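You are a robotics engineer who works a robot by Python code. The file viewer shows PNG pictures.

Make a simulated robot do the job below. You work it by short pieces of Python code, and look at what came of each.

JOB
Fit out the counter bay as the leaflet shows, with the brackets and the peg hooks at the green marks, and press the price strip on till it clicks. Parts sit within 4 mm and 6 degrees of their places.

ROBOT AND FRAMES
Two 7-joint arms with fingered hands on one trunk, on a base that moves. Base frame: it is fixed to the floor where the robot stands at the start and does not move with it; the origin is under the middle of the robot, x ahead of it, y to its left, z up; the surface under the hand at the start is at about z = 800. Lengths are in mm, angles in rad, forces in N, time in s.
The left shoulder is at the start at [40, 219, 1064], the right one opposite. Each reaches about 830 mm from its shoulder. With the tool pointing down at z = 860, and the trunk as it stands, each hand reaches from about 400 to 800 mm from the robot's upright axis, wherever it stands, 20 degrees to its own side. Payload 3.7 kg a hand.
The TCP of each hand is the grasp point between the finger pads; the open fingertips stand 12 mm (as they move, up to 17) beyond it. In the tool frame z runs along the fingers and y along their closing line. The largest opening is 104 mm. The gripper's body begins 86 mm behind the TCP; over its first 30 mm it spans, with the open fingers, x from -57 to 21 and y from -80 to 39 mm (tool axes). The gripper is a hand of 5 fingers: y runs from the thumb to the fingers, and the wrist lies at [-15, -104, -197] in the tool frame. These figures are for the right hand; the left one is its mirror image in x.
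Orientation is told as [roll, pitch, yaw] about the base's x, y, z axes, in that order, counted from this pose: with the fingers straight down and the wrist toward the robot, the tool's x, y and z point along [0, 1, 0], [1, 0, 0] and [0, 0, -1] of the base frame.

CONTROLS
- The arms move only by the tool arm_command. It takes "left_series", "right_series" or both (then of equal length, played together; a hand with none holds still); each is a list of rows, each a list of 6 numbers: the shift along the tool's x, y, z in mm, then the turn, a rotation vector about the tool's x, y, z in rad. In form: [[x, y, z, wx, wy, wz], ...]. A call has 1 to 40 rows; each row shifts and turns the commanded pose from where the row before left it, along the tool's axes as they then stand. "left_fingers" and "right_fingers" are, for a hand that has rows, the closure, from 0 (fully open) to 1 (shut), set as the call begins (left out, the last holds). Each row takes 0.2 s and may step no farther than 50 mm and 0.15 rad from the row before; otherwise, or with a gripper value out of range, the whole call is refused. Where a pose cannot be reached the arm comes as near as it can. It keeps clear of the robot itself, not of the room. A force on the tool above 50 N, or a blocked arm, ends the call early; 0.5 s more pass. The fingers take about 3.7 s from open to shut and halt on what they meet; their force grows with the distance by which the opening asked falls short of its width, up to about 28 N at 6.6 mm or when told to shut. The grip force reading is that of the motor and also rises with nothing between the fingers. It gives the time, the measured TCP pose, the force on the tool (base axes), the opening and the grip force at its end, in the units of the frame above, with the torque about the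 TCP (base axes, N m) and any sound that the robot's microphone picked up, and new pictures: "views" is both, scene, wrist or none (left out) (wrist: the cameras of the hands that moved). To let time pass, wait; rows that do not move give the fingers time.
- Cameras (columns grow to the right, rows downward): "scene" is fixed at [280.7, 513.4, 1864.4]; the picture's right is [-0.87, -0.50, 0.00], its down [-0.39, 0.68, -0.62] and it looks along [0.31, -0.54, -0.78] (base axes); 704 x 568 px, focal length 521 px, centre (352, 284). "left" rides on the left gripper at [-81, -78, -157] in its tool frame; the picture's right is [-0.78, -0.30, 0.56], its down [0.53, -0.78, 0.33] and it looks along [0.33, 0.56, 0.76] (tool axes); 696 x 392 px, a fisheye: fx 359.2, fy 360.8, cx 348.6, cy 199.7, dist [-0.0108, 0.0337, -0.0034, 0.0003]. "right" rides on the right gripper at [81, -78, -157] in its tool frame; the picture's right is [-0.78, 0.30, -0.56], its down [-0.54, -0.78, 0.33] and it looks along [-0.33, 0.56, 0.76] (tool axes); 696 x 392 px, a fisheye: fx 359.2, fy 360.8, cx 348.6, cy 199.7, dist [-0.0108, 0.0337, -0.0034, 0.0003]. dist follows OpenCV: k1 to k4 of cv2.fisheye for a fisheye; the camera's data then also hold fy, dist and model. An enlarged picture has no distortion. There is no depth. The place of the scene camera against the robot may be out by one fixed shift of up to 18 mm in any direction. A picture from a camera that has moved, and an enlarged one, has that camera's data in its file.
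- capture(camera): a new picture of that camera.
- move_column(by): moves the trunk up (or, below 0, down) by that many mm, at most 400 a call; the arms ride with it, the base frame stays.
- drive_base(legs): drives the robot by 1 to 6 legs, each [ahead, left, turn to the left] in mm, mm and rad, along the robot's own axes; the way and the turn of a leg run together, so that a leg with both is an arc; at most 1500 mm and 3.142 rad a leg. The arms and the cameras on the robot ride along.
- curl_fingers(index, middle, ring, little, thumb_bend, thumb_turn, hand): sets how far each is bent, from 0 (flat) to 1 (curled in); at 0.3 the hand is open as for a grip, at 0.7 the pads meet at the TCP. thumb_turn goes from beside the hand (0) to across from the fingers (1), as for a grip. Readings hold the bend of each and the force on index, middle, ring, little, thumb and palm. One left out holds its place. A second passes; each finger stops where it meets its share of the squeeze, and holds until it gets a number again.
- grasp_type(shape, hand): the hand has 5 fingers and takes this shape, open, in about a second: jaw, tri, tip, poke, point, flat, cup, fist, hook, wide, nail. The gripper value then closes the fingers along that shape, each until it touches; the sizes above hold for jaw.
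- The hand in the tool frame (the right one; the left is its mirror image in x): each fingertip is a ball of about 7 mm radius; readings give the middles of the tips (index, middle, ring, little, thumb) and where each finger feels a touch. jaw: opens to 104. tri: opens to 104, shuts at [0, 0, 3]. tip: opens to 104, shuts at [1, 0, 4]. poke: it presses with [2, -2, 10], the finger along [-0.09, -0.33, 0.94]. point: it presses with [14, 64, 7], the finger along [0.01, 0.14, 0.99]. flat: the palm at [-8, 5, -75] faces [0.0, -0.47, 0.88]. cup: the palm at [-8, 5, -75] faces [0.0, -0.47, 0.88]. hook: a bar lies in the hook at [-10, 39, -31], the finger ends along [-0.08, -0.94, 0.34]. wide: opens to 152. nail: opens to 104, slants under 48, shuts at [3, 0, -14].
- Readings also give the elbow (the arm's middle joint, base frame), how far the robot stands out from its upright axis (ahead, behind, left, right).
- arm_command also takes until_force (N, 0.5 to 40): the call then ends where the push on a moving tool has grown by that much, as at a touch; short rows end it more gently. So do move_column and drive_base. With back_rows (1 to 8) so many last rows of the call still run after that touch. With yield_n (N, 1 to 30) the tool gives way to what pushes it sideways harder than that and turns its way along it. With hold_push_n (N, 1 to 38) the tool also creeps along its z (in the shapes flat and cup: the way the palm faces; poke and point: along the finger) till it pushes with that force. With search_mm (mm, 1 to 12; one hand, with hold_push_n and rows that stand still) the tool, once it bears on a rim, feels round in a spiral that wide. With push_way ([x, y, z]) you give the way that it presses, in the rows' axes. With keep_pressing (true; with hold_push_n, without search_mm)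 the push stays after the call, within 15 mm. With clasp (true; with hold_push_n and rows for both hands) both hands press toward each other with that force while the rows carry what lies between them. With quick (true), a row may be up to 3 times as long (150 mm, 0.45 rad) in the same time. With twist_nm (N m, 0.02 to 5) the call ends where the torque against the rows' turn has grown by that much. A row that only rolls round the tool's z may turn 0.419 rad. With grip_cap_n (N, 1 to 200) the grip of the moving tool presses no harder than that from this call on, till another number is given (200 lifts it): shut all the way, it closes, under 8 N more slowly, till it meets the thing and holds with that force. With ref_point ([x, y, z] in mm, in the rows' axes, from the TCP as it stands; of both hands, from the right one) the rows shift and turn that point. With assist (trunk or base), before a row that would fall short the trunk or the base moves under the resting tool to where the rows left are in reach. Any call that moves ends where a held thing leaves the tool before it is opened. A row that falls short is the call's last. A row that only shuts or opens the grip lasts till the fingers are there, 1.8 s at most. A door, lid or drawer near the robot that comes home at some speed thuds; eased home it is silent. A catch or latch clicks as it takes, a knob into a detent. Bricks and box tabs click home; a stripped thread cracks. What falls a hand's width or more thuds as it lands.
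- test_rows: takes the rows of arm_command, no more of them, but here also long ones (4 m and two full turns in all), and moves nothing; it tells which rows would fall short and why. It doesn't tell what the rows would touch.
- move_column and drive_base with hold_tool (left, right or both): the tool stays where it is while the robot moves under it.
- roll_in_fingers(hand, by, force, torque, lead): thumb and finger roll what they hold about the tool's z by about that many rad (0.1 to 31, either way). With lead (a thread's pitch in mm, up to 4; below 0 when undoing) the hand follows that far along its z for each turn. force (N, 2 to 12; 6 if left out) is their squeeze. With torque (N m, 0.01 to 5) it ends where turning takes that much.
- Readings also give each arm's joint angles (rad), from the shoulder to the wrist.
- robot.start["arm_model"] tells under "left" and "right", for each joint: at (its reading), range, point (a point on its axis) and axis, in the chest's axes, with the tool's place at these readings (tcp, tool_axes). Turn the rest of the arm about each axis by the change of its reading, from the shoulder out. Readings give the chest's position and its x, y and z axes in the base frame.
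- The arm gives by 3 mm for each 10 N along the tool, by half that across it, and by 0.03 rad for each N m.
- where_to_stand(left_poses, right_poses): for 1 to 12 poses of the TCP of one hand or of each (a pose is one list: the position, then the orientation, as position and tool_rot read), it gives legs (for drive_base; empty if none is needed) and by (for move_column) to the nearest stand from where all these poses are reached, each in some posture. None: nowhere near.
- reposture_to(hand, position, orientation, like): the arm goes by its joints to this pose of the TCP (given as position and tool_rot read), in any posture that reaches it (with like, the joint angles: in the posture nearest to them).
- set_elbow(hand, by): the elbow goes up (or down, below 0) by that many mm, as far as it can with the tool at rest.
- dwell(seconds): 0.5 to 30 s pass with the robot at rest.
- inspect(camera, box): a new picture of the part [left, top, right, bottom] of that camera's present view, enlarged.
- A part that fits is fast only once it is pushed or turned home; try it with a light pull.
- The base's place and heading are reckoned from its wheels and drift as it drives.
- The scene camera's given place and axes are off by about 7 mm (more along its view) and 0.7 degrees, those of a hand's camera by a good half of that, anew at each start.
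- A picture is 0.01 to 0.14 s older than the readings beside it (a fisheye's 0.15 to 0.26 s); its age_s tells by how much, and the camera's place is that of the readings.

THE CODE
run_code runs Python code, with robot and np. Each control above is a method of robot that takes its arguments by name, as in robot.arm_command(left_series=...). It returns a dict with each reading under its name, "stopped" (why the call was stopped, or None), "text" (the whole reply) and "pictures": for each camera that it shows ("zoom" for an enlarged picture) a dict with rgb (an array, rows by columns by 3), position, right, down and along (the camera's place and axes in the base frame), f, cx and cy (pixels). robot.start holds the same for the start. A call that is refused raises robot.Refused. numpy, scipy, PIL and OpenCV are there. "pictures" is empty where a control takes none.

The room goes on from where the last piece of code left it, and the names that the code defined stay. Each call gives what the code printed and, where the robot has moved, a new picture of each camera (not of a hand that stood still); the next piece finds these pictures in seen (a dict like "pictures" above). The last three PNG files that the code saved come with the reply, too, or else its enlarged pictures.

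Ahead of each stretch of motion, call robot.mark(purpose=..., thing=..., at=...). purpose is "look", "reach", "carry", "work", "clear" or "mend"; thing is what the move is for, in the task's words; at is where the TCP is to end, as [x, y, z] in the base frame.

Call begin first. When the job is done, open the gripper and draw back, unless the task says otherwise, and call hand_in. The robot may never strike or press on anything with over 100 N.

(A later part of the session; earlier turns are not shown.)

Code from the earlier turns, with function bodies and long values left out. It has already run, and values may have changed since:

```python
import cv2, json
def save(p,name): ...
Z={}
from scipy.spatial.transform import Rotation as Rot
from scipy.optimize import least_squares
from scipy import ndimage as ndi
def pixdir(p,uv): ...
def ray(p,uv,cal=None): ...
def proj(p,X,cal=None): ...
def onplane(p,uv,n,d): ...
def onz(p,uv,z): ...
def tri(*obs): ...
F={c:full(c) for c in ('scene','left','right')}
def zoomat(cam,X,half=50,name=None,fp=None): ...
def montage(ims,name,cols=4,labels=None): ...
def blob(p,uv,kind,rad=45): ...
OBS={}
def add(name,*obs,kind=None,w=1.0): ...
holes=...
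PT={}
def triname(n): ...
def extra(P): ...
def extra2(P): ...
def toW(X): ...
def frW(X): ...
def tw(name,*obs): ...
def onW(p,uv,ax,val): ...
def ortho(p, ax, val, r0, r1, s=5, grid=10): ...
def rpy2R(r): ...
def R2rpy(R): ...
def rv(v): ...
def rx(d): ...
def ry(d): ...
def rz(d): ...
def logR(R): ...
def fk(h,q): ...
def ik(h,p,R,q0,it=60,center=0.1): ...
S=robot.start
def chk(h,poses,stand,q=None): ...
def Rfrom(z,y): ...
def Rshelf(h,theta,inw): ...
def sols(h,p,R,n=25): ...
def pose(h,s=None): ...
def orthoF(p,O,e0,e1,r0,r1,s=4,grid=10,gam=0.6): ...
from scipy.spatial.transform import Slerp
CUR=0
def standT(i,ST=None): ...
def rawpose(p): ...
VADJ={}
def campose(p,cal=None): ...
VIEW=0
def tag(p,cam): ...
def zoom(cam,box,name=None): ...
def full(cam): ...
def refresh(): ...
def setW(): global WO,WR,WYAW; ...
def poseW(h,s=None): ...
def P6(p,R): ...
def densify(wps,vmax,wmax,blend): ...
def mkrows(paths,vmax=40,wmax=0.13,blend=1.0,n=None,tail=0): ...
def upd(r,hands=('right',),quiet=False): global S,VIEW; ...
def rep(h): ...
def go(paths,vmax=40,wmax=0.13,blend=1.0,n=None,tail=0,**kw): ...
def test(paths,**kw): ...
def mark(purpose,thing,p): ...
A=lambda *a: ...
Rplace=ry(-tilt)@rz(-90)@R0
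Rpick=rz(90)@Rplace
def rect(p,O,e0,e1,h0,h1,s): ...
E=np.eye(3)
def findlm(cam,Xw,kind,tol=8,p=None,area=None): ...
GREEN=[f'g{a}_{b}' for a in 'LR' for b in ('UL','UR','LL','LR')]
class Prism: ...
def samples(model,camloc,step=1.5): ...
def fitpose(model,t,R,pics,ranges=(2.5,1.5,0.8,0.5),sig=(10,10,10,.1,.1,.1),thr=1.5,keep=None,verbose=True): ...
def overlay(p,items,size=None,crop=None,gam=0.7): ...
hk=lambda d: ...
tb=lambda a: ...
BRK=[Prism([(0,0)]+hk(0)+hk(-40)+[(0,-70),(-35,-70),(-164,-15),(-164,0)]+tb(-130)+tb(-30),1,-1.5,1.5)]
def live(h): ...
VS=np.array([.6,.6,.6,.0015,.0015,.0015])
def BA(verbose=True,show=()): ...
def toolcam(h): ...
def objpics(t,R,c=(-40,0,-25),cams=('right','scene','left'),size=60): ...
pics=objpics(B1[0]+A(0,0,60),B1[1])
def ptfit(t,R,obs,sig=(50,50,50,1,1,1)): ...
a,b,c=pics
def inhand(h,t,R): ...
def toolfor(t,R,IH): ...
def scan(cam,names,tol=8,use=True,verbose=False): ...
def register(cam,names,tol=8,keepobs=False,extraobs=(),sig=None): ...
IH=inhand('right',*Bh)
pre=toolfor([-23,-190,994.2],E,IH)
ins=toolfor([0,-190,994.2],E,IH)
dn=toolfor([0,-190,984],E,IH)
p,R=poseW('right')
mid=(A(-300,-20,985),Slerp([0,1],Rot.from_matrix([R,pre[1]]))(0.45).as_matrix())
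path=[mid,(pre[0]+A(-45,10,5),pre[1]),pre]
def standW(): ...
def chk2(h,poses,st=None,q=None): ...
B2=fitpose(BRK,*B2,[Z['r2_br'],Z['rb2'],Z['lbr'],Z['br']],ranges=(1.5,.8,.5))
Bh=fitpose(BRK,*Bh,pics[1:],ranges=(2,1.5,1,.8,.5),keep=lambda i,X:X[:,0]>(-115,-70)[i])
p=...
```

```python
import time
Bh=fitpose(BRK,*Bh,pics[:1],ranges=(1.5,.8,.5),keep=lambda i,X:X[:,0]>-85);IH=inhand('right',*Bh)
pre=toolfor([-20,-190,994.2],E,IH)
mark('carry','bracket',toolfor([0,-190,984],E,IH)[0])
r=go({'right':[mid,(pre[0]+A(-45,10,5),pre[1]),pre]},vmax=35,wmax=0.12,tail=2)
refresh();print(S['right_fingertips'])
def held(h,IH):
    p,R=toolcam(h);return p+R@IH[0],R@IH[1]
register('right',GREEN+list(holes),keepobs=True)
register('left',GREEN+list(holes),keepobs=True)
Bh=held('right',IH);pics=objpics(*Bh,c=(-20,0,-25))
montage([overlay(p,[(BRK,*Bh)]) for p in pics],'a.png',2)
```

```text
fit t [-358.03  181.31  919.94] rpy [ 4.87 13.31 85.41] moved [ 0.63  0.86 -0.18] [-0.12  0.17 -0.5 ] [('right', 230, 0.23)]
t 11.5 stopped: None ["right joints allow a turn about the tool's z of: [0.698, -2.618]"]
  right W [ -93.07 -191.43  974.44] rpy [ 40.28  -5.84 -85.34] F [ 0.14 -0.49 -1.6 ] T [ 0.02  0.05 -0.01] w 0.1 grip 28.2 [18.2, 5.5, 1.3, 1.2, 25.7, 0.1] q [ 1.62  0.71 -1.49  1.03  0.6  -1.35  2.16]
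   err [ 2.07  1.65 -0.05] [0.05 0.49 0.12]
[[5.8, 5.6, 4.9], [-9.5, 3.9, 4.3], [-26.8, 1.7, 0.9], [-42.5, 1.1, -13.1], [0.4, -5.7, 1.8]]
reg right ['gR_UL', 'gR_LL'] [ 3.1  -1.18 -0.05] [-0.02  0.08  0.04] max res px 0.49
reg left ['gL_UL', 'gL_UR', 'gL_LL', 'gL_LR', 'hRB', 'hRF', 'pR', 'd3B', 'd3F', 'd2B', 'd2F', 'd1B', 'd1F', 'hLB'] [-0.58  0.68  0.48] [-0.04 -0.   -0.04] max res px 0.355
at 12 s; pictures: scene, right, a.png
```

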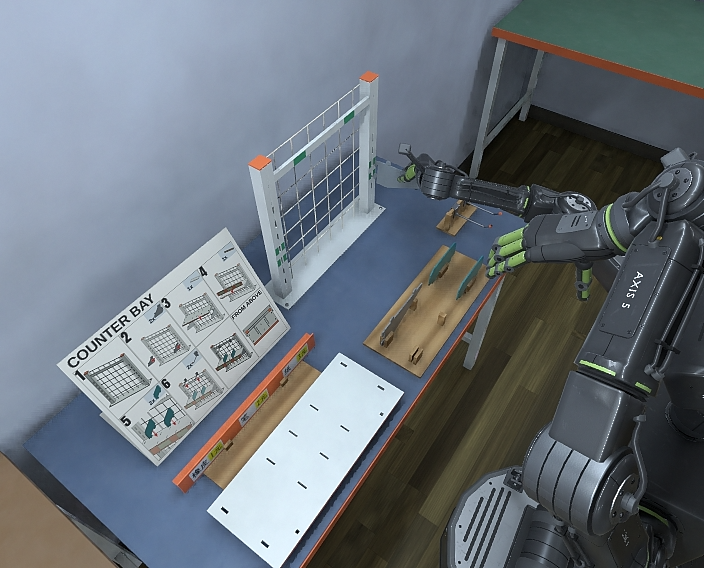

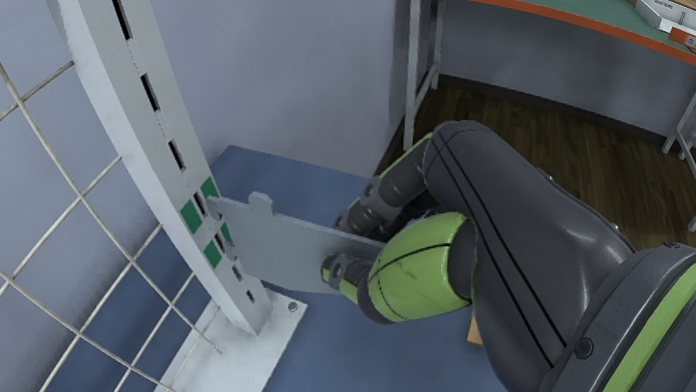

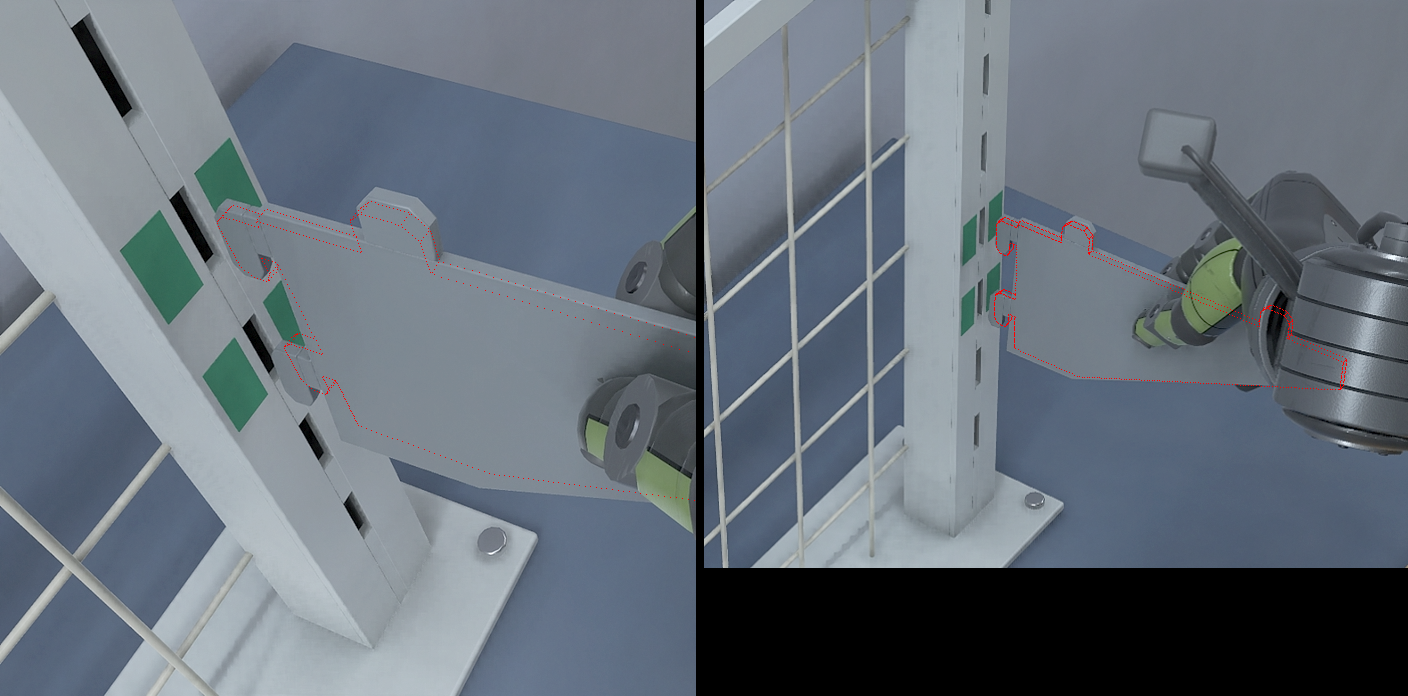

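```python
class Lines:
    def __init__(s,loops): s.loops=[np.array(l,float) for l in loops]
    def edges(s): return [(L[i],L[(i+1)%len(L)]) for L in s.loops for i in range(len(L) if len(L)>2 else 1)]
    def inside(s,X): return np.zeros(X.shape[:-1],bool)
def rectu(u,v,z,w,h): return [(u,v-w/2,z-h/2),(u,v+w/2,z-h/2),(u,v+w/2,z+h/2),(u,v-w/2,z+h/2)]
def rectz(u,v,z,a,b): return [(u-a/2,v-b/2,z),(u+a/2,v-b/2,z),(u+a/2,v+b/2,z),(u-a/2,v+b/2,z)]
def match(p,im,Xw,Tw,rg,thr=1.5):
    cw=toW(campose(p)[0]);uv=proj(p,frW(Xw));tg=proj(p,frW(Xw+Tw*.1))-uv;tg/=np.linalg.norm(tg,axis=1)[:,None]+1e-9;nr=np.c_[-tg[:,1],tg[:,0]]
    H,W=im.shape[:2];k=(uv[:,0]>0)&(uv[:,0]<W)&(uv[:,1]>0)&(uv[:,1]<H)&((frW(Xw)-campose(p)[0])@campose(p)[1][:,2]>0)
    if k.sum()==0: return None
    L=max(2.5,rg*p['f']/np.linalg.norm(Xw[k].mean(0)-cw))
    k&=(uv[:,0]>L+2)&(uv[:,0]<W-L-2)&(uv[:,1]>L+2)&(uv[:,1]<H-L-2);idx=np.nonzero(k)[0];uv,nr,tg=uv[k],nr[k],tg[k]
    if k.sum()==0: return None
    s=np.arange(-L,L+.01,.25);prof=0
    for o in (-1.5,0,1.5):
        Q=uv[:,None]+nr[:,None]*s[None,:,None]+tg[:,None]*o-0.5
        prof=prof+np.stack([ndi.map_coordinates(im[...,c],[Q[...,1],Q[...,0]],order=1) for c in range(3)],-1)/3
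    g=np.linalg.norm(ndi.gaussian_filter1d(prof,2,axis=1,order=1,mode='nearest'),axis=-1)*4
    pk=(g>=np.roll(g,1,1))&(g>=np.roll(g,-1,1))&(g>thr);pk[:,:3]=False;pk[:,-3:]=False
    score=np.where(pk,np.sqrt(g)*np.exp(-(s/L)**2),0);j=score.argmax(1);k=score.max(1)>0
    return idx[k],(uv+nr*s[j][:,None])[k],nr[k],max(0.5,L/5)
prep=lambda p:ndi.gaussian_filter(255*(p['rgb']/255.)**0.7,(1,1,0))
def regedges(pics,items,ranges=(1.5,.8,.5,.4),pts=(),sig=None):
    key=(pics[0]['cam'],pics[0]['view']);x=VADJ.get(key,np.zeros(6)).copy();ims=[prep(p) for p in pics];sig=VS*1.5 if sig is None else sig
    for rg in ranges:
        cw=toW(campose(pics[0])[0]);X=[];T=[]
        for m,t,R in items:
            a,b=samples(m,(cw-t)@R);X.append(a@R.T+t);T.append(b@R.T)
        X=np.vstack(X);T=np.vstack(T);M=[(p,match(p,im,X,T,rg)) for p,im in zip(pics,ims)];M=[(p,*m) for p,m in M if m is not None]
        def res(x):
            VADJ[key]=x;r=[]
            for p,i,m,nr,c in M:
                e=((proj(p,frW(X[i]))-m)*nr).sum(1)/c;r.append(np.sign(e)*np.sqrt(np.log1p(e*e))*c/2)
            return np.concatenate(r+[(proj(p,Xp)-uv)/1.0 for Xp,p,uv in pts]+[x/sig])
        x=least_squares(res,x,x_scale=VS).x;VADJ[key]=x
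    print('regedges',key,x[:3],np.degrees(x[3:]),[(len(i),round(float(np.median(abs(((proj(p,frW(X[i]))-m)*nr).sum(1)))),2)) for p,i,m,nr,c in M],[(proj(p,Xp)-uv).round(1) for Xp,p,uv in pts])
def post(v): return [Lines([rectu(0,v+s*10.25,z,10.6,22) for s in(-1,1) for z in(943.2,983.2)]+[rectu(0.15,v,983.2+40*k,4.4,22) for k in range(-3,4)])]
O3=np.zeros(3);BAY=[(post(190)+post(-190),O3,E)]
zt=zoomat('right',frW([0,-190,1070]),70)
regedges([pics[0],zt],BAY)
Bh=ptfit(*Bh,[(pics[0],(0,1.5,0),(256,209)),(pics[0],(0,1.5,-70),(342,441)),(pics[0],(-35,1.5,-70),(479,487)),(pics[0],(-37,1.5,0),(436,262)),(pics[0],(9,1.5,-19.8),(246,277)),(pics[1],(0,1.5,-70),(303,351)),(pics[1],(-35,1.5,-70),(371,379)),(pics[1],(-30,0,11.2),(378,218))],sig=(3,3,3,.2,.2,.2))
kp=lambda i,X:X[:,0]>-70
Bh=fitpose(BRK,*Bh,pics,ranges=(1.5,.8,.5,.4),keep=kp)
fitpose(BRK,*Bh,pics[:1],ranges=(.5,.4),keep=kp)
montage([overlay(p,[(BRK,*Bh)]+BAY,700,(Bh[0]+A(-15,0,-25),h)) for p,h in zip(pics,(200,110))],'a.png',2)
```

```text
regedges ('right', 5) [ 2.78 -1.16  0.25] [-0.06  0.14  0.14] [(290, 0.27), (86, 1.42)] []
pt res [-0.1  1.7 -0.1 -0.3  1.3  0.8  0.1 -1.2 -0.5 -2.   0.3 -0.1 -2.1  0.1 -0.1  2.4]
fit t [ -19.44 -190.72  996.29] rpy [ 5.06 -0.22  1.47] moved [-0.05  0.27 -0.15] [-0.23 -0.27 -0.01] [('right', 217, 0.25), ('scene', 229, 0.26)]
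fit t [ -19.33 -190.88  996.04] rpy [ 5.14 -0.23  1.47] moved [ 0.11 -0.16 -0.25] [ 0.07 -0.01  0.  ] [('right', 216, 0.25)]
at 12 s; pictures: a.png
```

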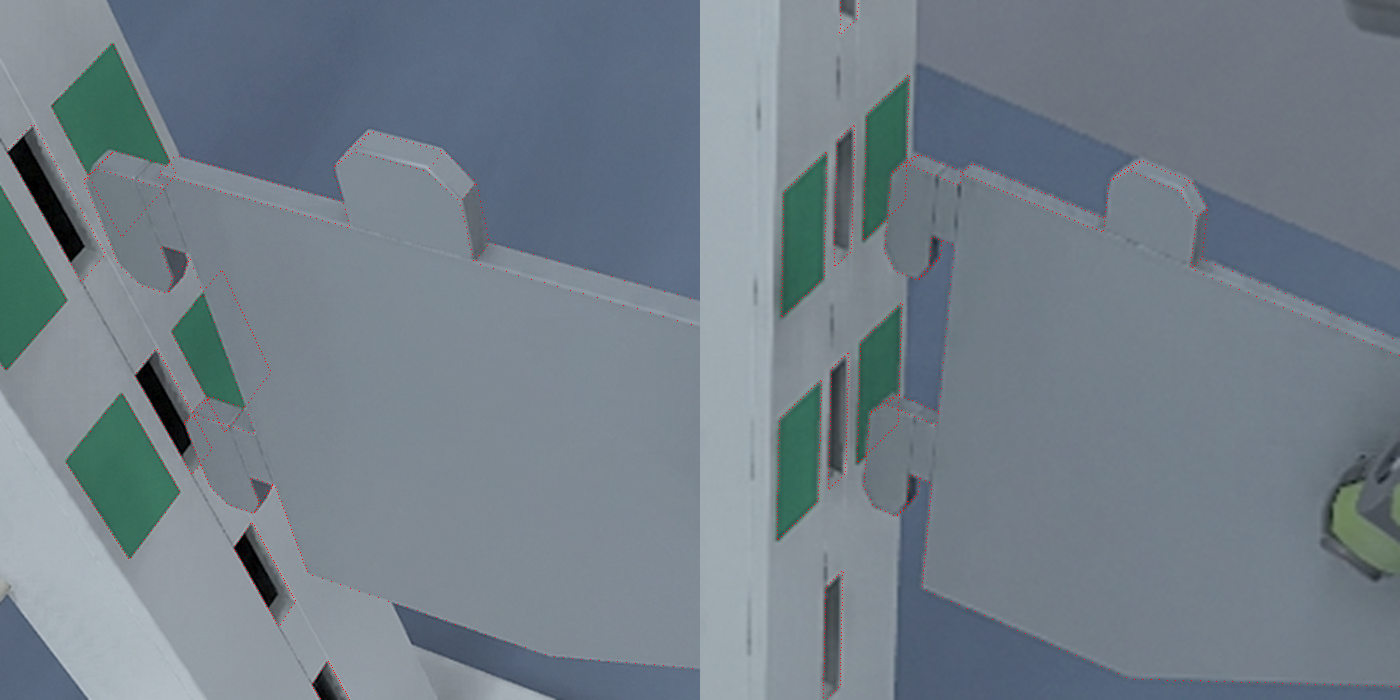

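```python
def mkrows(paths,vmax=40,wmax=0.13,blend=1.0,n=None,tail=0):
    def start(h): return toolcam(h) if (F[h].get('view')==VIEW and (h,VIEW) in VADJ) else poseW(h)
    D={h:densify([start(h)]+list(w),vmax,wmax,blend) for h,w in paths.items()}
    L=max(d[1] for d in D.values())
    if n is None:
        n=1
        while True:
            w=np.minimum(1,np.minimum(np.arange(1,n+1),np.arange(n,0,-1))/3.)
            if w.sum()>=L: break
            n+=1
    w=np.minimum(1,np.minimum(np.arange(1,n+1),np.arange(n,0,-1))/3.);f=np.r_[0,np.cumsum(w)/w.sum()]*599
    out={}
    for h,(A_,_) in D.items():
        B=np.array([np.interp(f,np.arange(600),A_[:,i]) for i in range(7)]).T;Rs=Rot.from_quat(B[:,3:]).as_matrix()
        out[h+'_series']=[[float(x) for x in np.r_[(B[i+1,:3]-B[i,:3])@Rs[i],logR(Rs[i].T@Rs[i+1])]] for i in range(n)]+[[0.]*6]*tail
    return out
def measB(v,guess=None,cams=('right','scene'),ranges=(2.5,1.5,.8,.5,.4)):
    global Bh,IH,pics
    refresh();register('right',[g for g in GREEN if g[1]==('L' if v>0 else 'R')])
    Bh=guess or held('right',IH);pics=objpics(*Bh,c=(-20,0,-25),cams=cams)
    regedges([pics[0]],BAY)
    Bh=guess or held('right',IH)
    Bh=fitpose(BRK,*Bh,pics,ranges=ranges,keep=kp);IH=inhand('right',*Bh)
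    print('noses',Bh[0]+Bh[1]@[11,0,-10.9],Bh[0]+Bh[1]@[11,0,-50.9])
    montage([overlay(p,[(BRK,*Bh)]+BAY,700,(Bh[0]+A(-15,0,-25),h)) for p,h in zip(pics,(200,110,110))],'a.png',2)
IH=inhand('right',*Bh)
r=go({'right':[toolfor([-14,-190,994.1],E,IH)]},n=4,tail=2)
measB(-190)
```

```text
t 13.6 stopped: None ["right joints allow a turn about the tool's z of: [0.524, -1.92]"]
  right W [ -88.76 -191.44  973.44] rpy [ 39.99 -10.77 -87.06] F [ 0.56 -0.65 -1.8 ] T [0.01 0.   0.  ] w 0.1 grip 27.6 [17.9, 5.3, 1.5, 1.1, 25.9, 0.1] q [ 1.61  0.66 -1.54  0.98  0.53 -1.37  2.19]
   err [0.08 1.25 0.01] [-0.01 -0.28 -0.11]
reg right ['gR_UL', 'gR_LL'] [ 3.24  0.25 -0.37] [-0.06  0.15 -0.06] max res px 0.345
regedges ('right', 6) [2.4  0.46 0.64] [-0.01  0.24 -0.08] [(283, 0.25)] []
fit t [ -15.89 -188.63  997.89] rpy [-0.59  0.1  -0.36] moved [-1.8   2.62  2.92] [-0.75  0.22  0.09] [('right', 207, 0.55), ('scene', 220, 0.95)]
noses [  -4.91 -188.81  986.97] [  -4.99 -189.23  946.97]
at 14 s; pictures: scene, right, a.png
```

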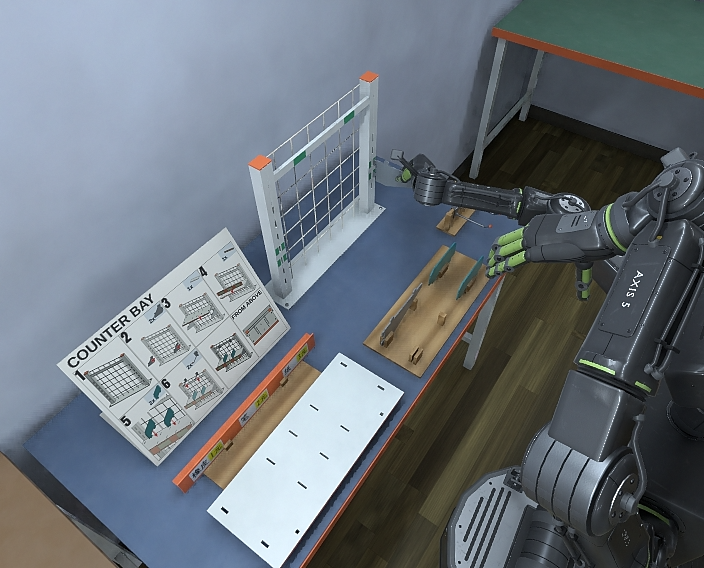

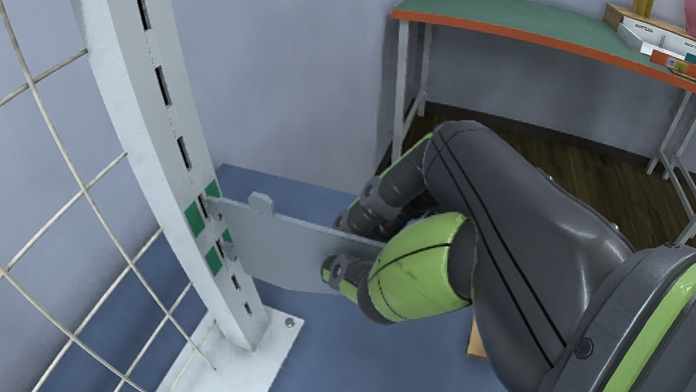

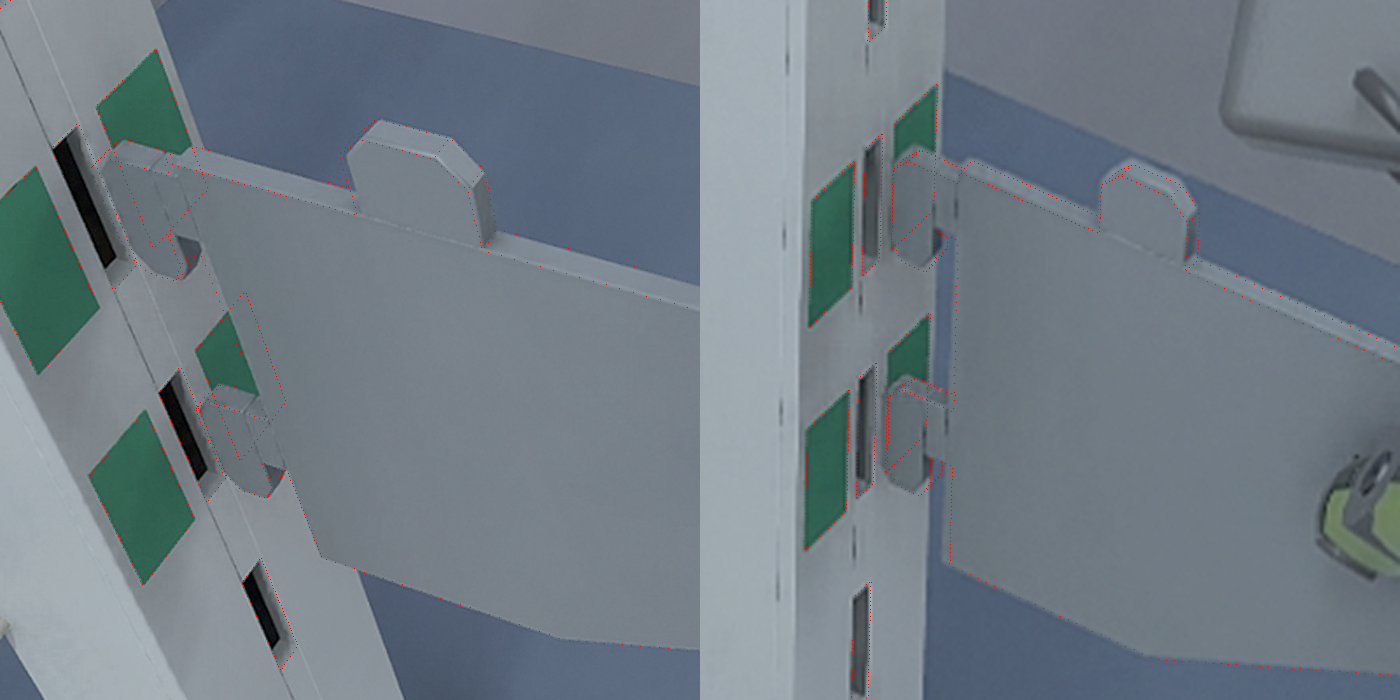

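```python
g=(Bh[0]-A(-1.8,2.62,2.92),rv(-np.radians([-.75,.22,.09]))@Bh[1])
Bh=fitpose(BRK,*g,pics,ranges=(.8,.5,.4),keep=kp);IH=inhand('right',*Bh)
fitpose(BRK,*Bh,pics[:1],ranges=(.5,.4),keep=kp)
print('noses',Bh[0]+Bh[1]@[11,0,-10.9],Bh[0]+Bh[1]@[11,0,-50.9])
montage([overlay(p,[(BRK,*Bh)]+BAY,700,(Bh[0]+A(-15,0,-25),h)) for p,h in zip(pics,(200,110,110))],'a.png',2)
```

```text
fit t [ -13.94 -191.27  994.71] rpy [ 0.22  0.02 -0.51] moved [ 0.15 -0.02 -0.25] [ 0.07  0.13 -0.05] [('right', 223, 0.28), ('scene', 198, 1.53)]
fit t [ -13.79 -191.46  994.42] rpy [ 0.29  0.05 -0.49] moved [ 0.15 -0.2  -0.3 ] [0.06 0.03 0.01] [('right', 221, 0.25)]
noses [  -2.94 -191.32  983.81] [  -2.95 -191.16  943.81]
at 14 s; pictures: a.png
```

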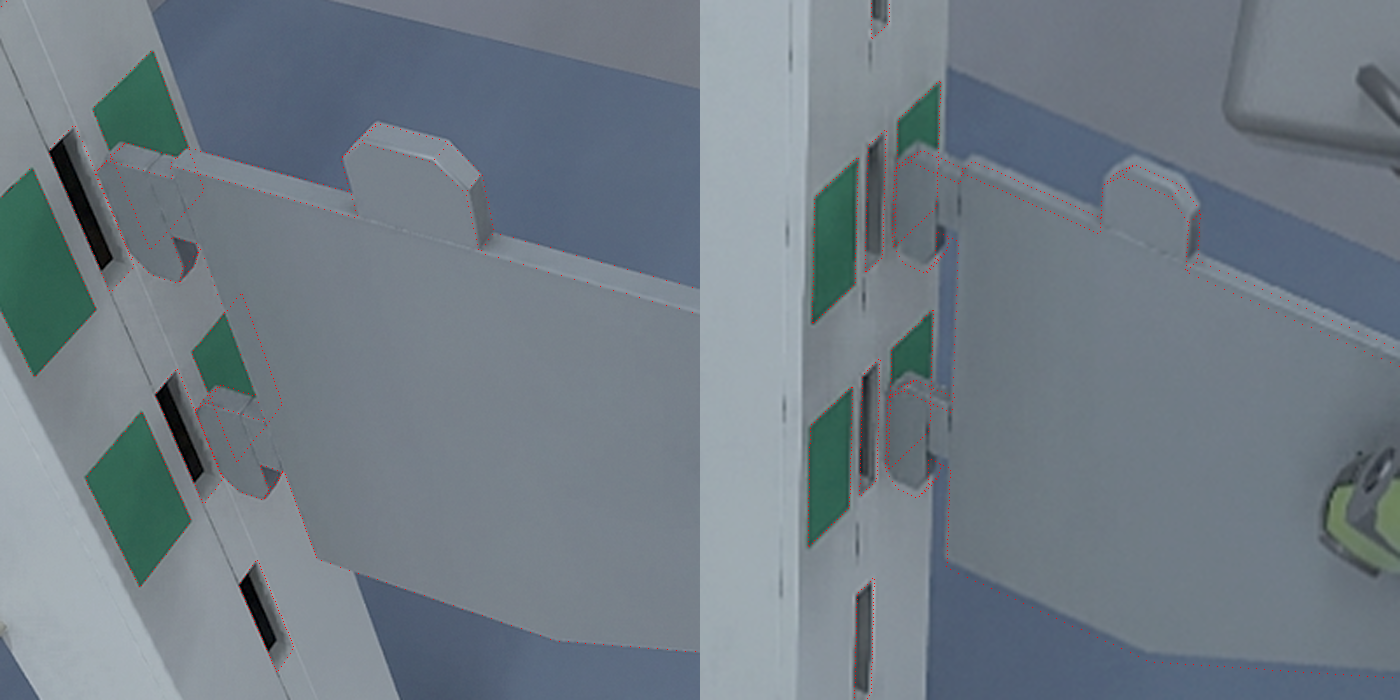

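```python
def bayedges(cw):
    L=[]
    for v in (190,-190):
        L+=[rectu(0,v+s*10.25,z,10.6,22) for s in(-1,1) for z in(943.2,983.2)]
        for k in range(-3,4):
            z=983.2+40*k
            for s in(-1,1):
                u=0.2 if (cw[1]-(v+s*2.2))*s>0 else 3.2
                if u==0.2 or abs(cw[1]-v)/abs(cw[0])*3<3: L.append([(u,v+s*2.2,z-5),(u,v+s*2.2,z+6)])
                u=0.2 if (cw[2]-(z+s*11))*s>0 else 3.2
                if u==0.2: L.append([(u,v-1.5,z+s*11),(u,v+1.5,z+s*11)])
    for v in (90,-90): L.append(rectu(RAILU,v,RAILZ,40,17.8))
    return [Lines(L)]
rr=np.array([toW(PT['rR_'+k]) for k in('TL','TR','BR','BL')]);print(rr);RAILU,_,RAILZ=rr.mean(0)
def joint(objs,pics,static=(),ranges=(.8,.5,.4),sig=(5,5,5,.1,.1,.1),keep=None,pts=(),vs=3,bay=True,verbose=True):
    # objs: list of (model,t,R); also refines the hand cameras of these pictures
    keys=sorted({(p['cam'],p['view']) for p in pics if p['cam']!='scene'});no=len(objs)
    x=np.concatenate([np.zeros(6*no)]+[VADJ.get(k,np.zeros(6)) for k in keys]);ims=[prep(p) for p in pics]
    sg=np.concatenate([np.array(sig,float)]*no+[VS*[vs,vs,vs,1.5,1.5,1.5]]*len(keys))
    def unpack(x):
        for i,k in enumerate(keys): VADJ[k]=x[6*(no+i):6*(no+i+1)]
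        return [(np.array(t,float)+x[6*i:6*i+3],rv(x[6*i+3:6*i+6])@R) for i,(m,t,R) in enumerate(objs)]
    for rg in ranges:
        ps=unpack(x);M=[]
        for ip,(p,im) in enumerate(zip(pics,ims)):
            cw=toW(campose(p)[0])
            its=[(i,objs[i][0],*ps[i]) for i in range(no)]
            if p['cam']!='scene': its+=[(-1,*s) for s in static]+([(-1,bayedges(cw),O3,E)] if bay else [])
            for i,m,t,R in its:
                X,T=samples(m,(cw-t)@R)
                if i>=0 and keep: k=keep(p,X);X=X[k];T=T[k]
                if len(X)==0: continue
                Xw=X@R.T+t;mm=match(p,im,Xw,T@R.T,rg)
                if mm is not None and len(mm[0]): M.append((p,i,(X if i>=0 else Xw)[mm[0]],*mm[1:]))
        def errs(x):
            ps=unpack(x);return [((proj(p,frW(X if i<0 else X@ps[i][1].T+ps[i][0]))-m)*nr).sum(1) for p,i,X,m,nr,c in M]
        def res(x):
            r=[np.sign(e)*np.sqrt(np.log1p((e/mm[-1])**2))*mm[-1]/1.0 for e,mm in zip(errs(x),M)]
            return np.concatenate(r+[(proj(p,Xp)-uv)/0.7 for Xp,p,uv in pts]+[x/sg])
        sol=least_squares(res,x,x_scale=np.tile([1,1,1,.005,.005,.005],len(x)//6),max_nfev=30);x=sol.x
    ps=unpack(x)
    if verbose:
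        for i,(t,R) in enumerate(ps): print('obj',t,np.degrees(Rot.from_matrix(R).as_euler('xyz')),'moved',x[6*i:6*i+3],np.degrees(x[6*i+3:6*i+6]))
        print('  ',[(k,VADJ[k][:3],np.degrees(VADJ[k][3:])) for k in keys])
        print('  ',[(mm[0]['cam'][0],mm[1],len(e),round(float(np.median(abs(e))),2)) for e,mm in zip(errs(x),M)])
    return ps
zt=zoomat('right',frW([0,-190,1070]),70)
kb=lambda p,X:X[:,0]>-70
Bh,=joint([(BRK,*Bh)],pics+[zt],keep=kb,ranges=(1,.7,.5,.4));IH=inhand('right',*Bh)
print('noses',Bh[0]+Bh[1]@[11,0,-10.9],Bh[0]+Bh[1]@[11,0,-50.9])
fitpose(bayedges(toW(campose(pics[1])[0])),O3,E,pics[1:],ranges=(.8,.5),sig=(.5,.5,.5,1e-6,1e-6,1e-6))
montage([overlay(p,[(BRK,*Bh)]+BAY,700,(Bh[0]+A(-15,0,-25),h)) for p,h in zip(pics,(200,110,110))]+[overlay(zt,BAY)],'a.png',2)
```

```text
[[   1.18  -70.38 1186.02]
 [   1.11 -110.48 1185.77]
 [   1.03 -110.29 1168.12]
 [   1.12  -70.23 1168.1 ]]
obj [ -13.47 -191.69  995.65] [ 0.17 -0.16 -0.29] moved [ 0.47 -0.42  0.93] [-0.05 -0.18  0.21]
   [(('right', 6), array([ 2.67, -0.23,  0.42]), array([ 0.13,  0.07, -0.1 ]))]
   [('r', 0, 221, 0.25), ('r', -1, 164, 0.22), ('s', 0, 226, 0.21), ('r', -1, 35, 0.31)]
noses [  -2.44 -191.71  984.78] [  -2.33 -191.59  944.78]
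fit t [ 0.05  0.18 -0.14] rpy [-0.  0.  0.] moved [ 0.05  0.18 -0.14] [-0.  0.  0.] [('scene', 220, 0.25)]
at 14 s; pictures: a.png
```

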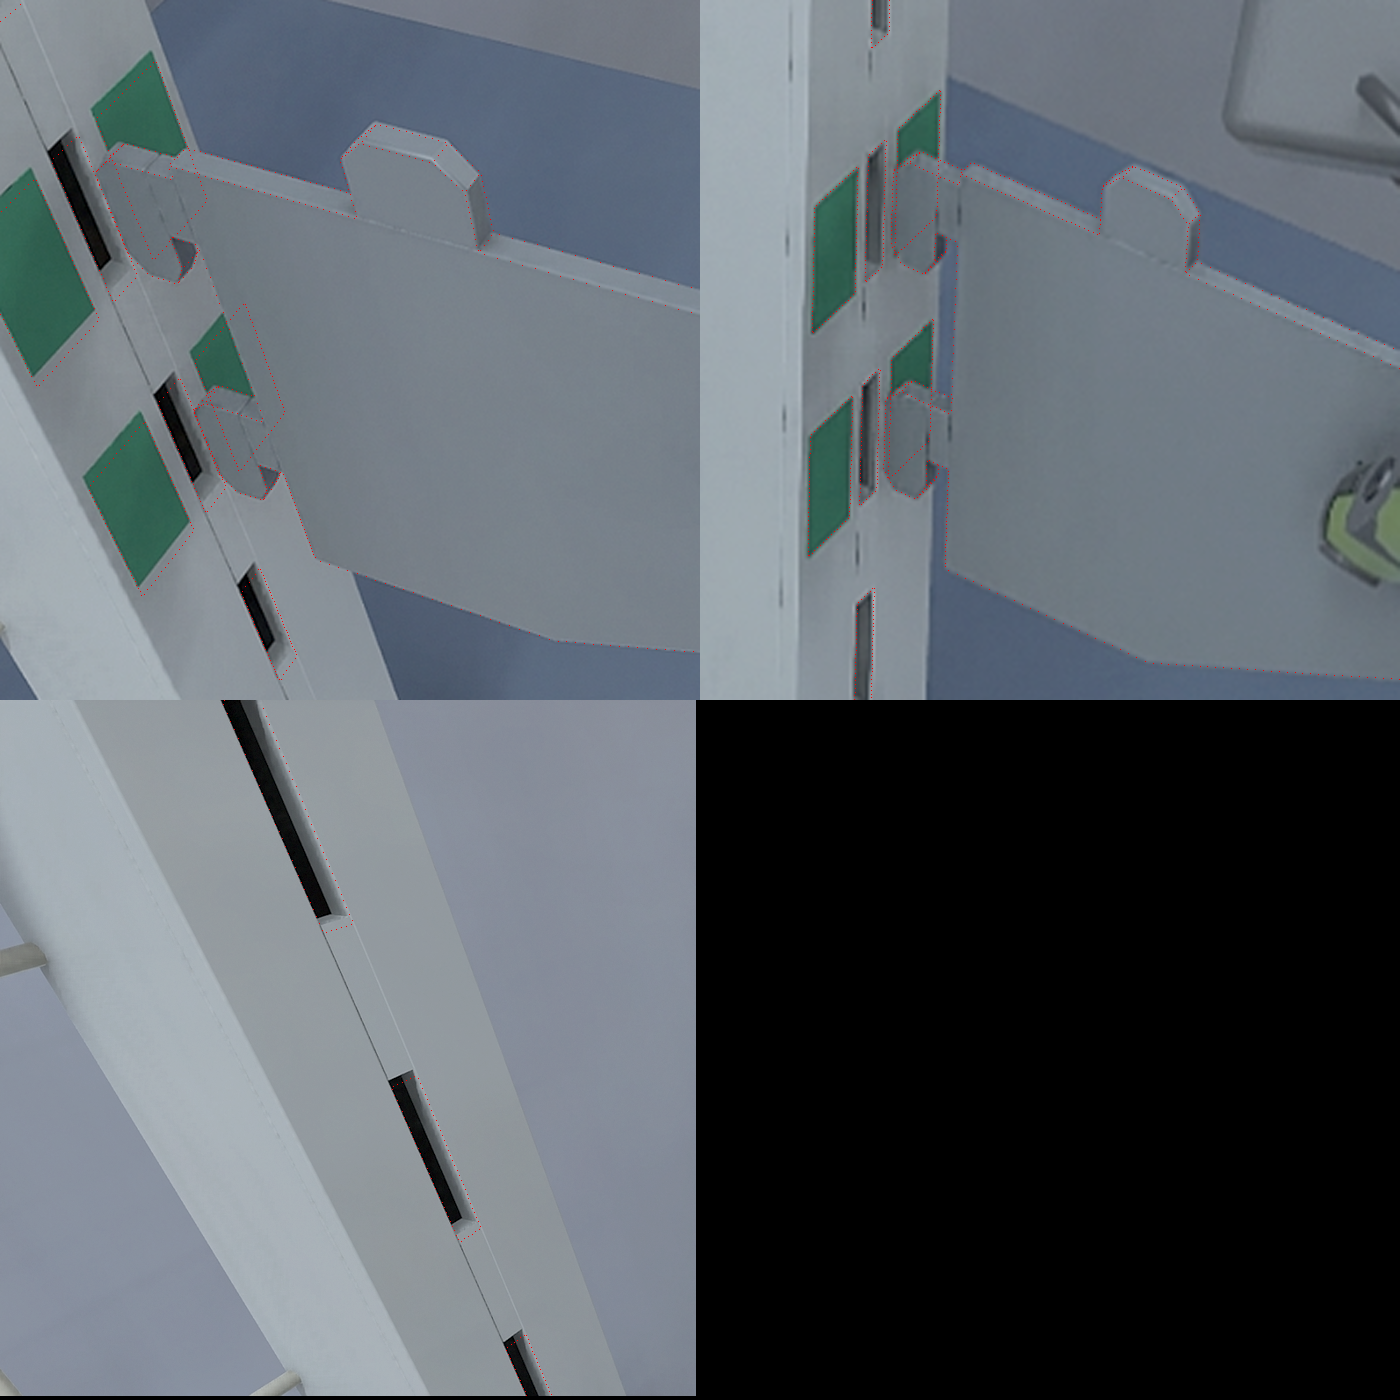

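```python
gp=[(PT[n],p,uv) for n,p,uv in scan('right',['gR_UL','gR_LL'],use=False)]
print([toW(g[0]) for g in gp])
zb=zoomat('right',PT['boltR'],45);zt2=zoomat('right',frW([0,-190,1103]),60)
pts=gp*4+[(frW([0.2,-187.8,1074.2]),zt,A(388,380)),(frW([0.2,-187.8,1034.2]),zt,A(503,641))]
joint([],[pics[0],zt],pts=pts,ranges=(1,.7,.5,.4))
print([(proj(p,X)-uv).round(1) for X,p,uv in pts[-4:]])
g=held('right',IH)
b1=fitpose(BRK,*g,pics[:1],ranges=(.5,.4),keep=kp)
fitpose(BRK,*b1,pics[1:],ranges=(1,.5,.4),keep=kp,sig=(.5,.5,.5,1e-4,1e-4,1e-4))
im=overlay(zb,[]);u,v=proj(zb,PT['boltR']);cv2.circle(im,(int(u),int(v)),2,(255,0,0),-1)
montage([overlay(pics[0],BAY+[(BRK,*b1)]),overlay(zt,BAY),im],'a.png',2)
```

```text
[array([   0.06, -179.78,  983.12]), array([   0.02, -179.71,  943.16])]
   [(('right', 6), array([3.42, 0.4 , 0.19]), array([ 0.03,  0.03, -0.21]))]
   [('r', -1, 204, 0.25), ('r', -1, 40, 0.49)]
[array([ 0.2, -0.2]), array([-0.2,  0.3]), array([-0.2, -0.2]), array([-0.2,  0.9])]
fit t [ -14.29 -191.1   994.93] rpy [ 0.26 -0.06 -0.21] moved [ 0.09 -0.08 -0.1 ] [ 0.02  0.02 -0.02] [('right', 218, 0.25)]
fit t [ -13.65 -191.46  995.73] rpy [ 0.26 -0.06 -0.21] moved [ 0.65 -0.36  0.81] [-0. -0.  0.] [('scene', 227, 0.25)]
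at 14 s; pictures: a.png
```

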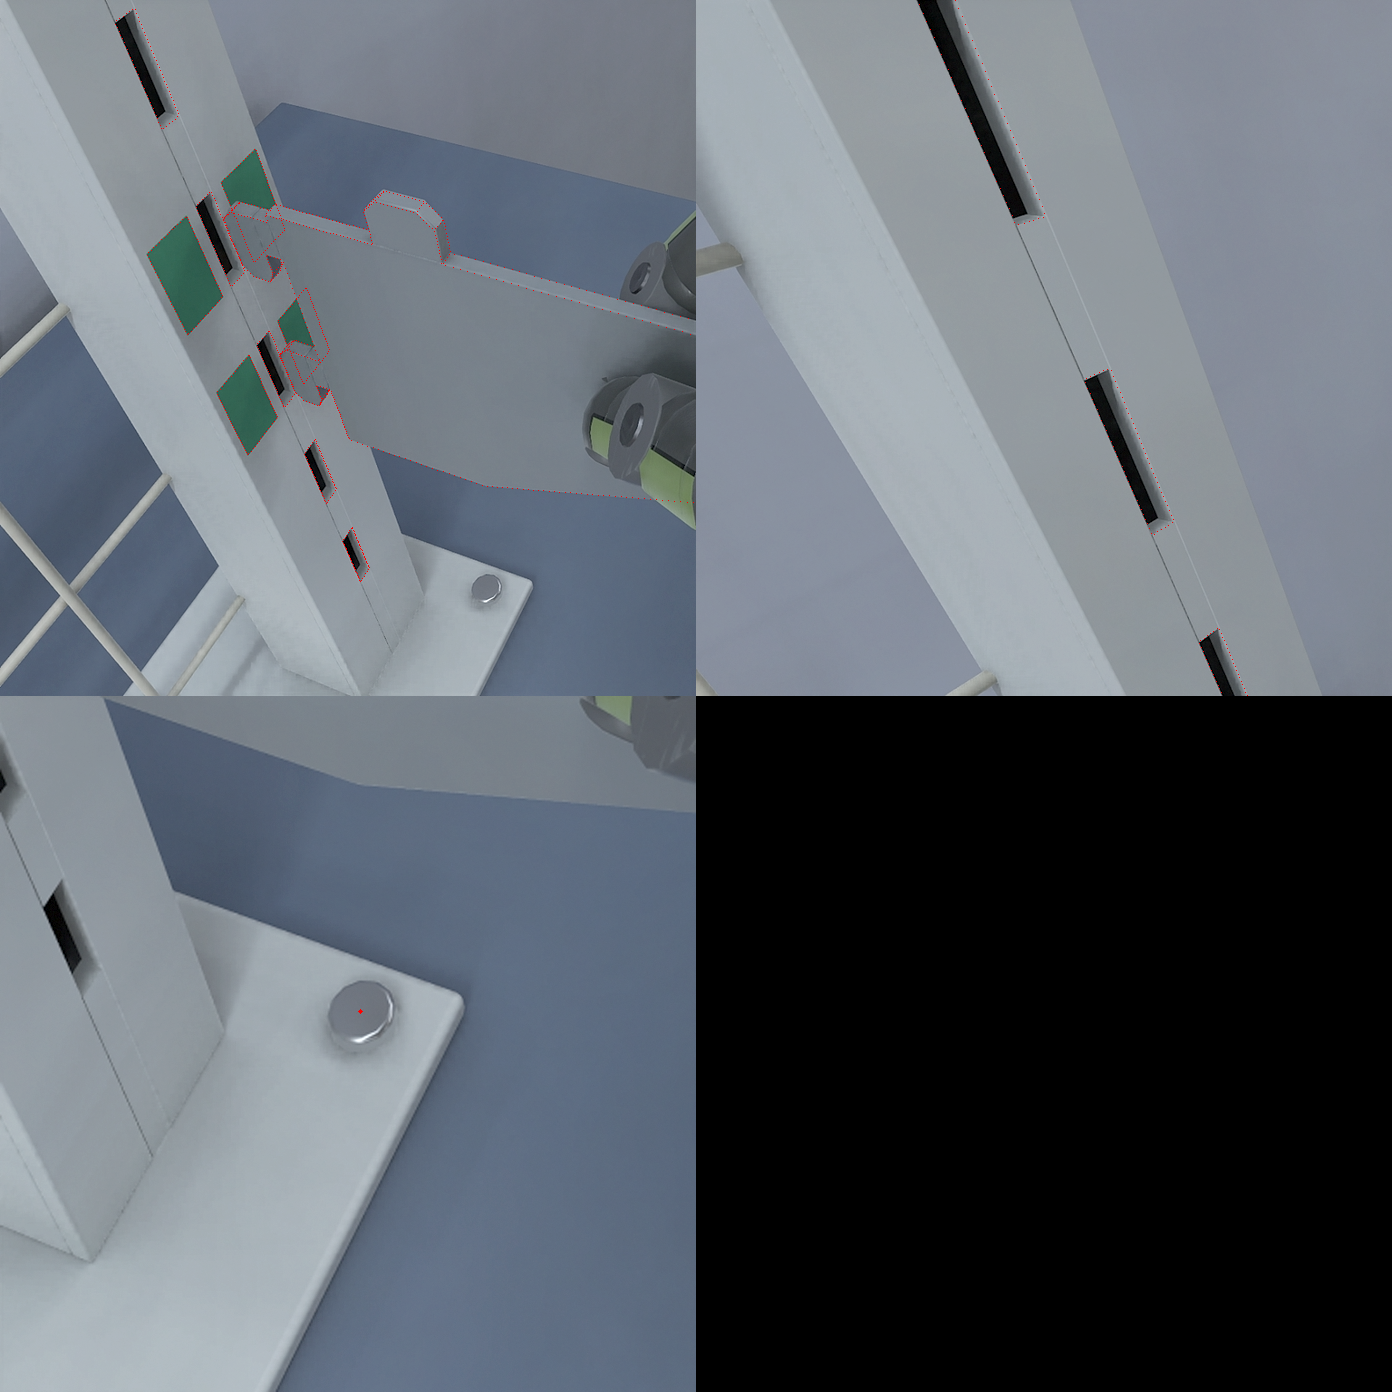

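```python
def measB(v,guess=None,ranges=(1,.7,.5,.4),show=True):
    global Bh,IH,pics
    refresh();names=[g for g in GREEN if g[1]==('L' if v>0 else 'R') and g[-1]=='L']
    register('right',names,sig=VS*[4,4,4,1,1,1]);gp=[(PT[n],p,uv) for n,p,uv in scan('right',names,use=False)]
    pics=objpics(*(guess or held('right',IH)),c=(-20,0,-25),cams=('right','scene'));zt=zoomat('right',frW([0,v,1070]),70)
    joint([],[pics[0]]+([zt] if zt else []),pts=gp*4,ranges=(1.5,1,.6,.4))
    Bh=fitpose(BRK,*(guess or held('right',IH)),pics[:1],ranges=ranges,keep=kp,sig=(1,1,1,.05,.05,.05));IH=inhand('right',*Bh)
    fitpose(BRK,*Bh,pics[1:],ranges=(1,.5,.4),keep=kp,sig=(.5,.5,.5,1e-4,1e-4,1e-4))
    print('noses',Bh[0]+Bh[1]@[11,0,-10.9],Bh[0]+Bh[1]@[11,0,-50.9],'IH',IH[0])
    montage([overlay(p,[(BRK,*Bh)]+BAY,700,(Bh[0]+A(-15,0,-25),h)) for p,h in zip(pics,(200,110,110))],'a.png',2)
r=upd(robot.dwell(seconds=0.5));measB(-190)
```

```text
t 14.1 stopped: None []
  right W [ -88.35 -192.61  974.64] rpy [ 39.99 -10.77 -87.06] F [ 0.06 -0.7  -1.9 ] T [ 0.02 -0.01 -0.01] w 0.1 grip 28.1 [18.9, 5.5, 1.2, 1.3, 26.6, 0.0] q [ 1.61  0.66 -1.54  0.98  0.53 -1.37  2.19]
reg right ['gR_UL', 'gR_LL'] [ 1.37 -0.18 -0.67] [-0.02 -0.    0.01] max res px 0.075
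   [(('right', 7), array([ 1.8 , -0.48, -0.56]), array([-0.07, -0.12, -0.07]))]
   [('r', -1, 203, 0.24), ('r', -1, 41, 0.32)]
fit t [ -14.35 -189.21  995.65] rpy [-0.24 -0.78  1.04] moved [0.32 1.33 0.36] [-0.55 -0.7   1.14] [('right', 218, 0.26)]
fit t [ -14.61 -189.41  995.65] rpy [-0.24 -0.78  1.04] moved [-0.25 -0.21 -0.  ] [-0. -0. -0.] [('scene', 226, 0.26)]
noses [  -3.21 -189.05  984.9 ] [  -2.66 -189.21  944.91] IH [70.91  4.03 32.67]
at 14 s; pictures: scene, a.png
```

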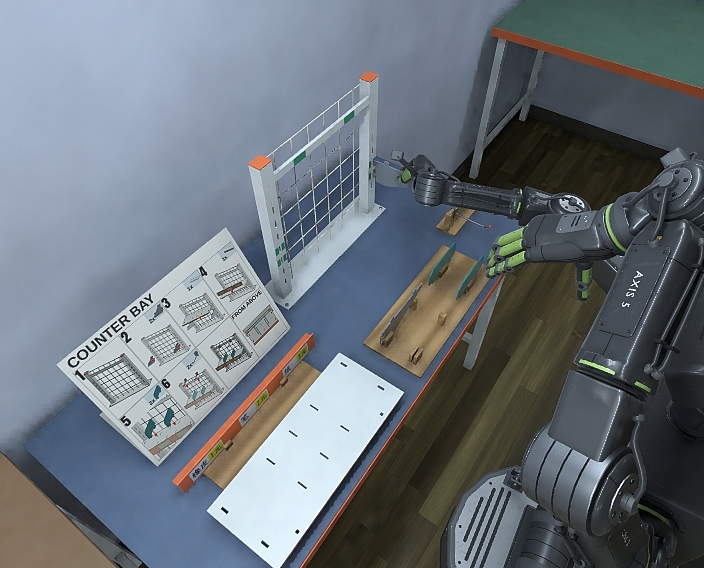

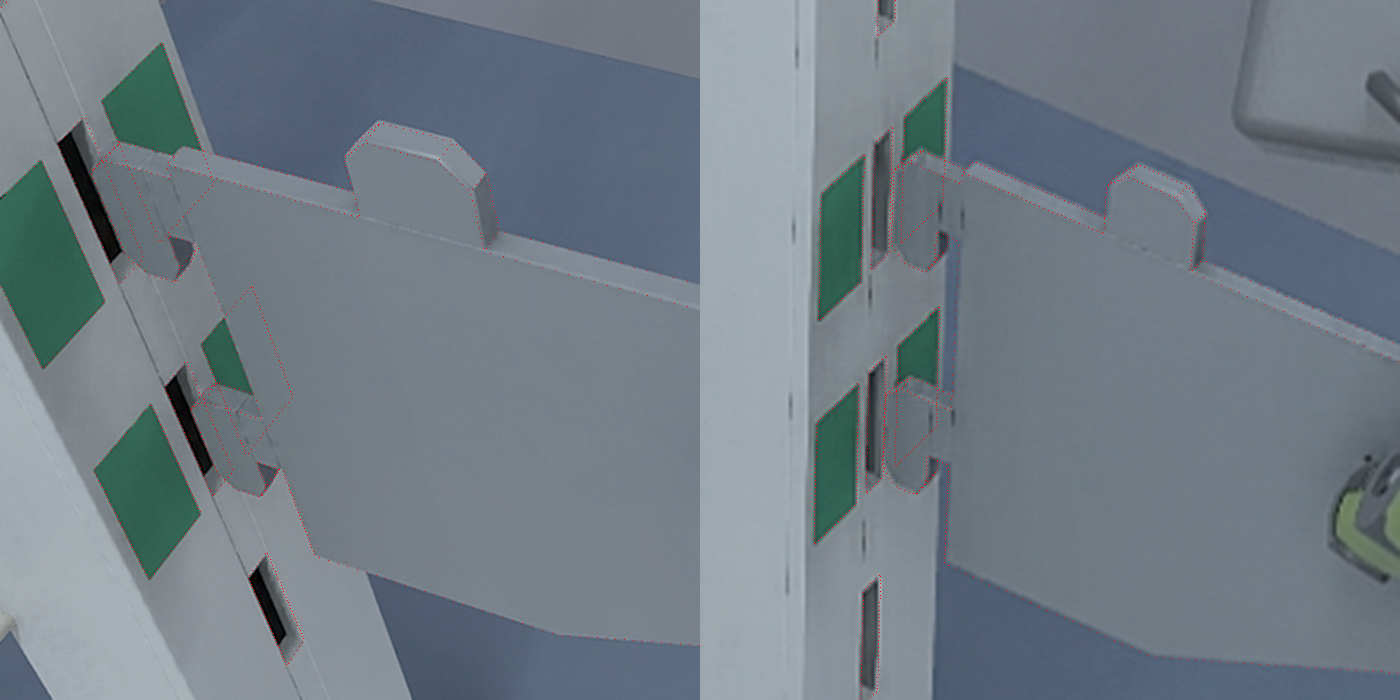

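```python
for i in range(2):
    r=upd(robot.dwell(seconds=0.5));measB(-190,ranges=(1.5,1,.7,.5,.4));print(S['right_fingertips'],S.get('right_touch'),toolcam('right')[0])
```

```text
t 14.6 stopped: None []
  right W [ -88.34 -192.7   974.64] rpy [ 39.99 -10.77 -87.06] F [ 0.11 -0.09 -1.8 ] T [-0.01  0.04 -0.02] w 0.1 grip 27.8 [18.9, 5.2, 1.7, 0.9, 26.8, 0.0] q [ 1.61  0.66 -1.54  0.98  0.53 -1.37  2.19]
reg right ['gR_UL', 'gR_LL'] [ 1.47 -0.19 -0.46] [-0.03 -0.02  0.03] max res px 0.175
   [(('right', 8), array([ 1.57, -0.36, -0.1 ]), array([-0.05, -0.08, -0.03]))]
   [('r', -1, 202, 0.23), ('r', -1, 41, 0.3)]
fit t [ -14.51 -189.51  995.94] rpy [-0.1  -1.09  0.89] moved [-0.46  0.11  0.66] [ 0.16 -0.3  -0.08] [('right', 220, 0.26)]
fit t [ -14.71 -189.63  995.9 ] rpy [-0.1  -1.09  0.89] moved [-0.2  -0.12 -0.04] [-0. -0. -0.] [('scene', 226, 0.25)]
noses [  -3.3  -189.36  985.25] [  -2.55 -189.42  945.26] IH [70.99  4.01 31.86]
[[6.8, 4.7, 4.9], [-9.5, 3.9, 4.3], [-28.4, 2.3, 0.8], [-42.7, 1.9, -11.9], [0.9, -6.7, 1.4]] [[6.6, 2.5, 3.9], [-9.2, -1.2, 3.0], [-26.9, -2.9, 0.3], [-41.7, -2.7, -12.5], [0.2, -1.8, 2.7]] [ -89.31 -193.2   974.46]
t 15.1 stopped: None []
  right W [ -88.26 -192.5   974.64] rpy [ 39.99 -10.77 -87.06] F [-0.05 -0.51 -2.6 ] T [0.02 0.04 0.  ] w 0.1 grip 28.5 [19.1, 5.2, 1.7, 0.9, 26.8, 0.1] q [ 1.61  0.66 -1.54  0.98  0.53 -1.37  2.19]
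reg right ['gR_UL', 'gR_LL'] [ 1.47 -0.31 -0.22] [-0.04 -0.03  0.04] max res px 0.265
   [(('right', 9), array([ 1.61, -0.36, -0.21]), array([-0.03, -0.07, -0.01]))]
   [('r', -1, 207, 0.24), ('r', -1, 41, 0.27)]
fit t [ -14.73 -189.03  996.45] rpy [-0.23 -1.09  0.86] moved [-0.16  0.27  0.38] [-0.12  0.02 -0.02] [('right', 217, 0.27)]
fit t [ -14.94 -189.04  996.33] rpy [-0.23 -1.09  0.86] moved [-0.21 -0.02 -0.12] [-0. -0. -0.] [('scene', 224, 0.24)]
noses [  -3.53 -188.9   985.76] [  -2.77 -189.05  945.77] IH [71.15  3.8  31.45]
[[6.8, 4.7, 4.9], [-9.5, 3.9, 4.3], [-28.4, 2.3, 0.8], [-42.7, 1.9, -11.9], [0.9, -6.7, 1.4]] [[7.2, 2.2, 3.9], [-9.1, -0.7, 3.7], [-27.5, -2.4, 0.3], [-41.9, -3.4, -13.8], [-0.4, -2.3, 2.3]] [ -89.37 -192.97  974.58]
at 15 s; pictures: scene, a.png
```

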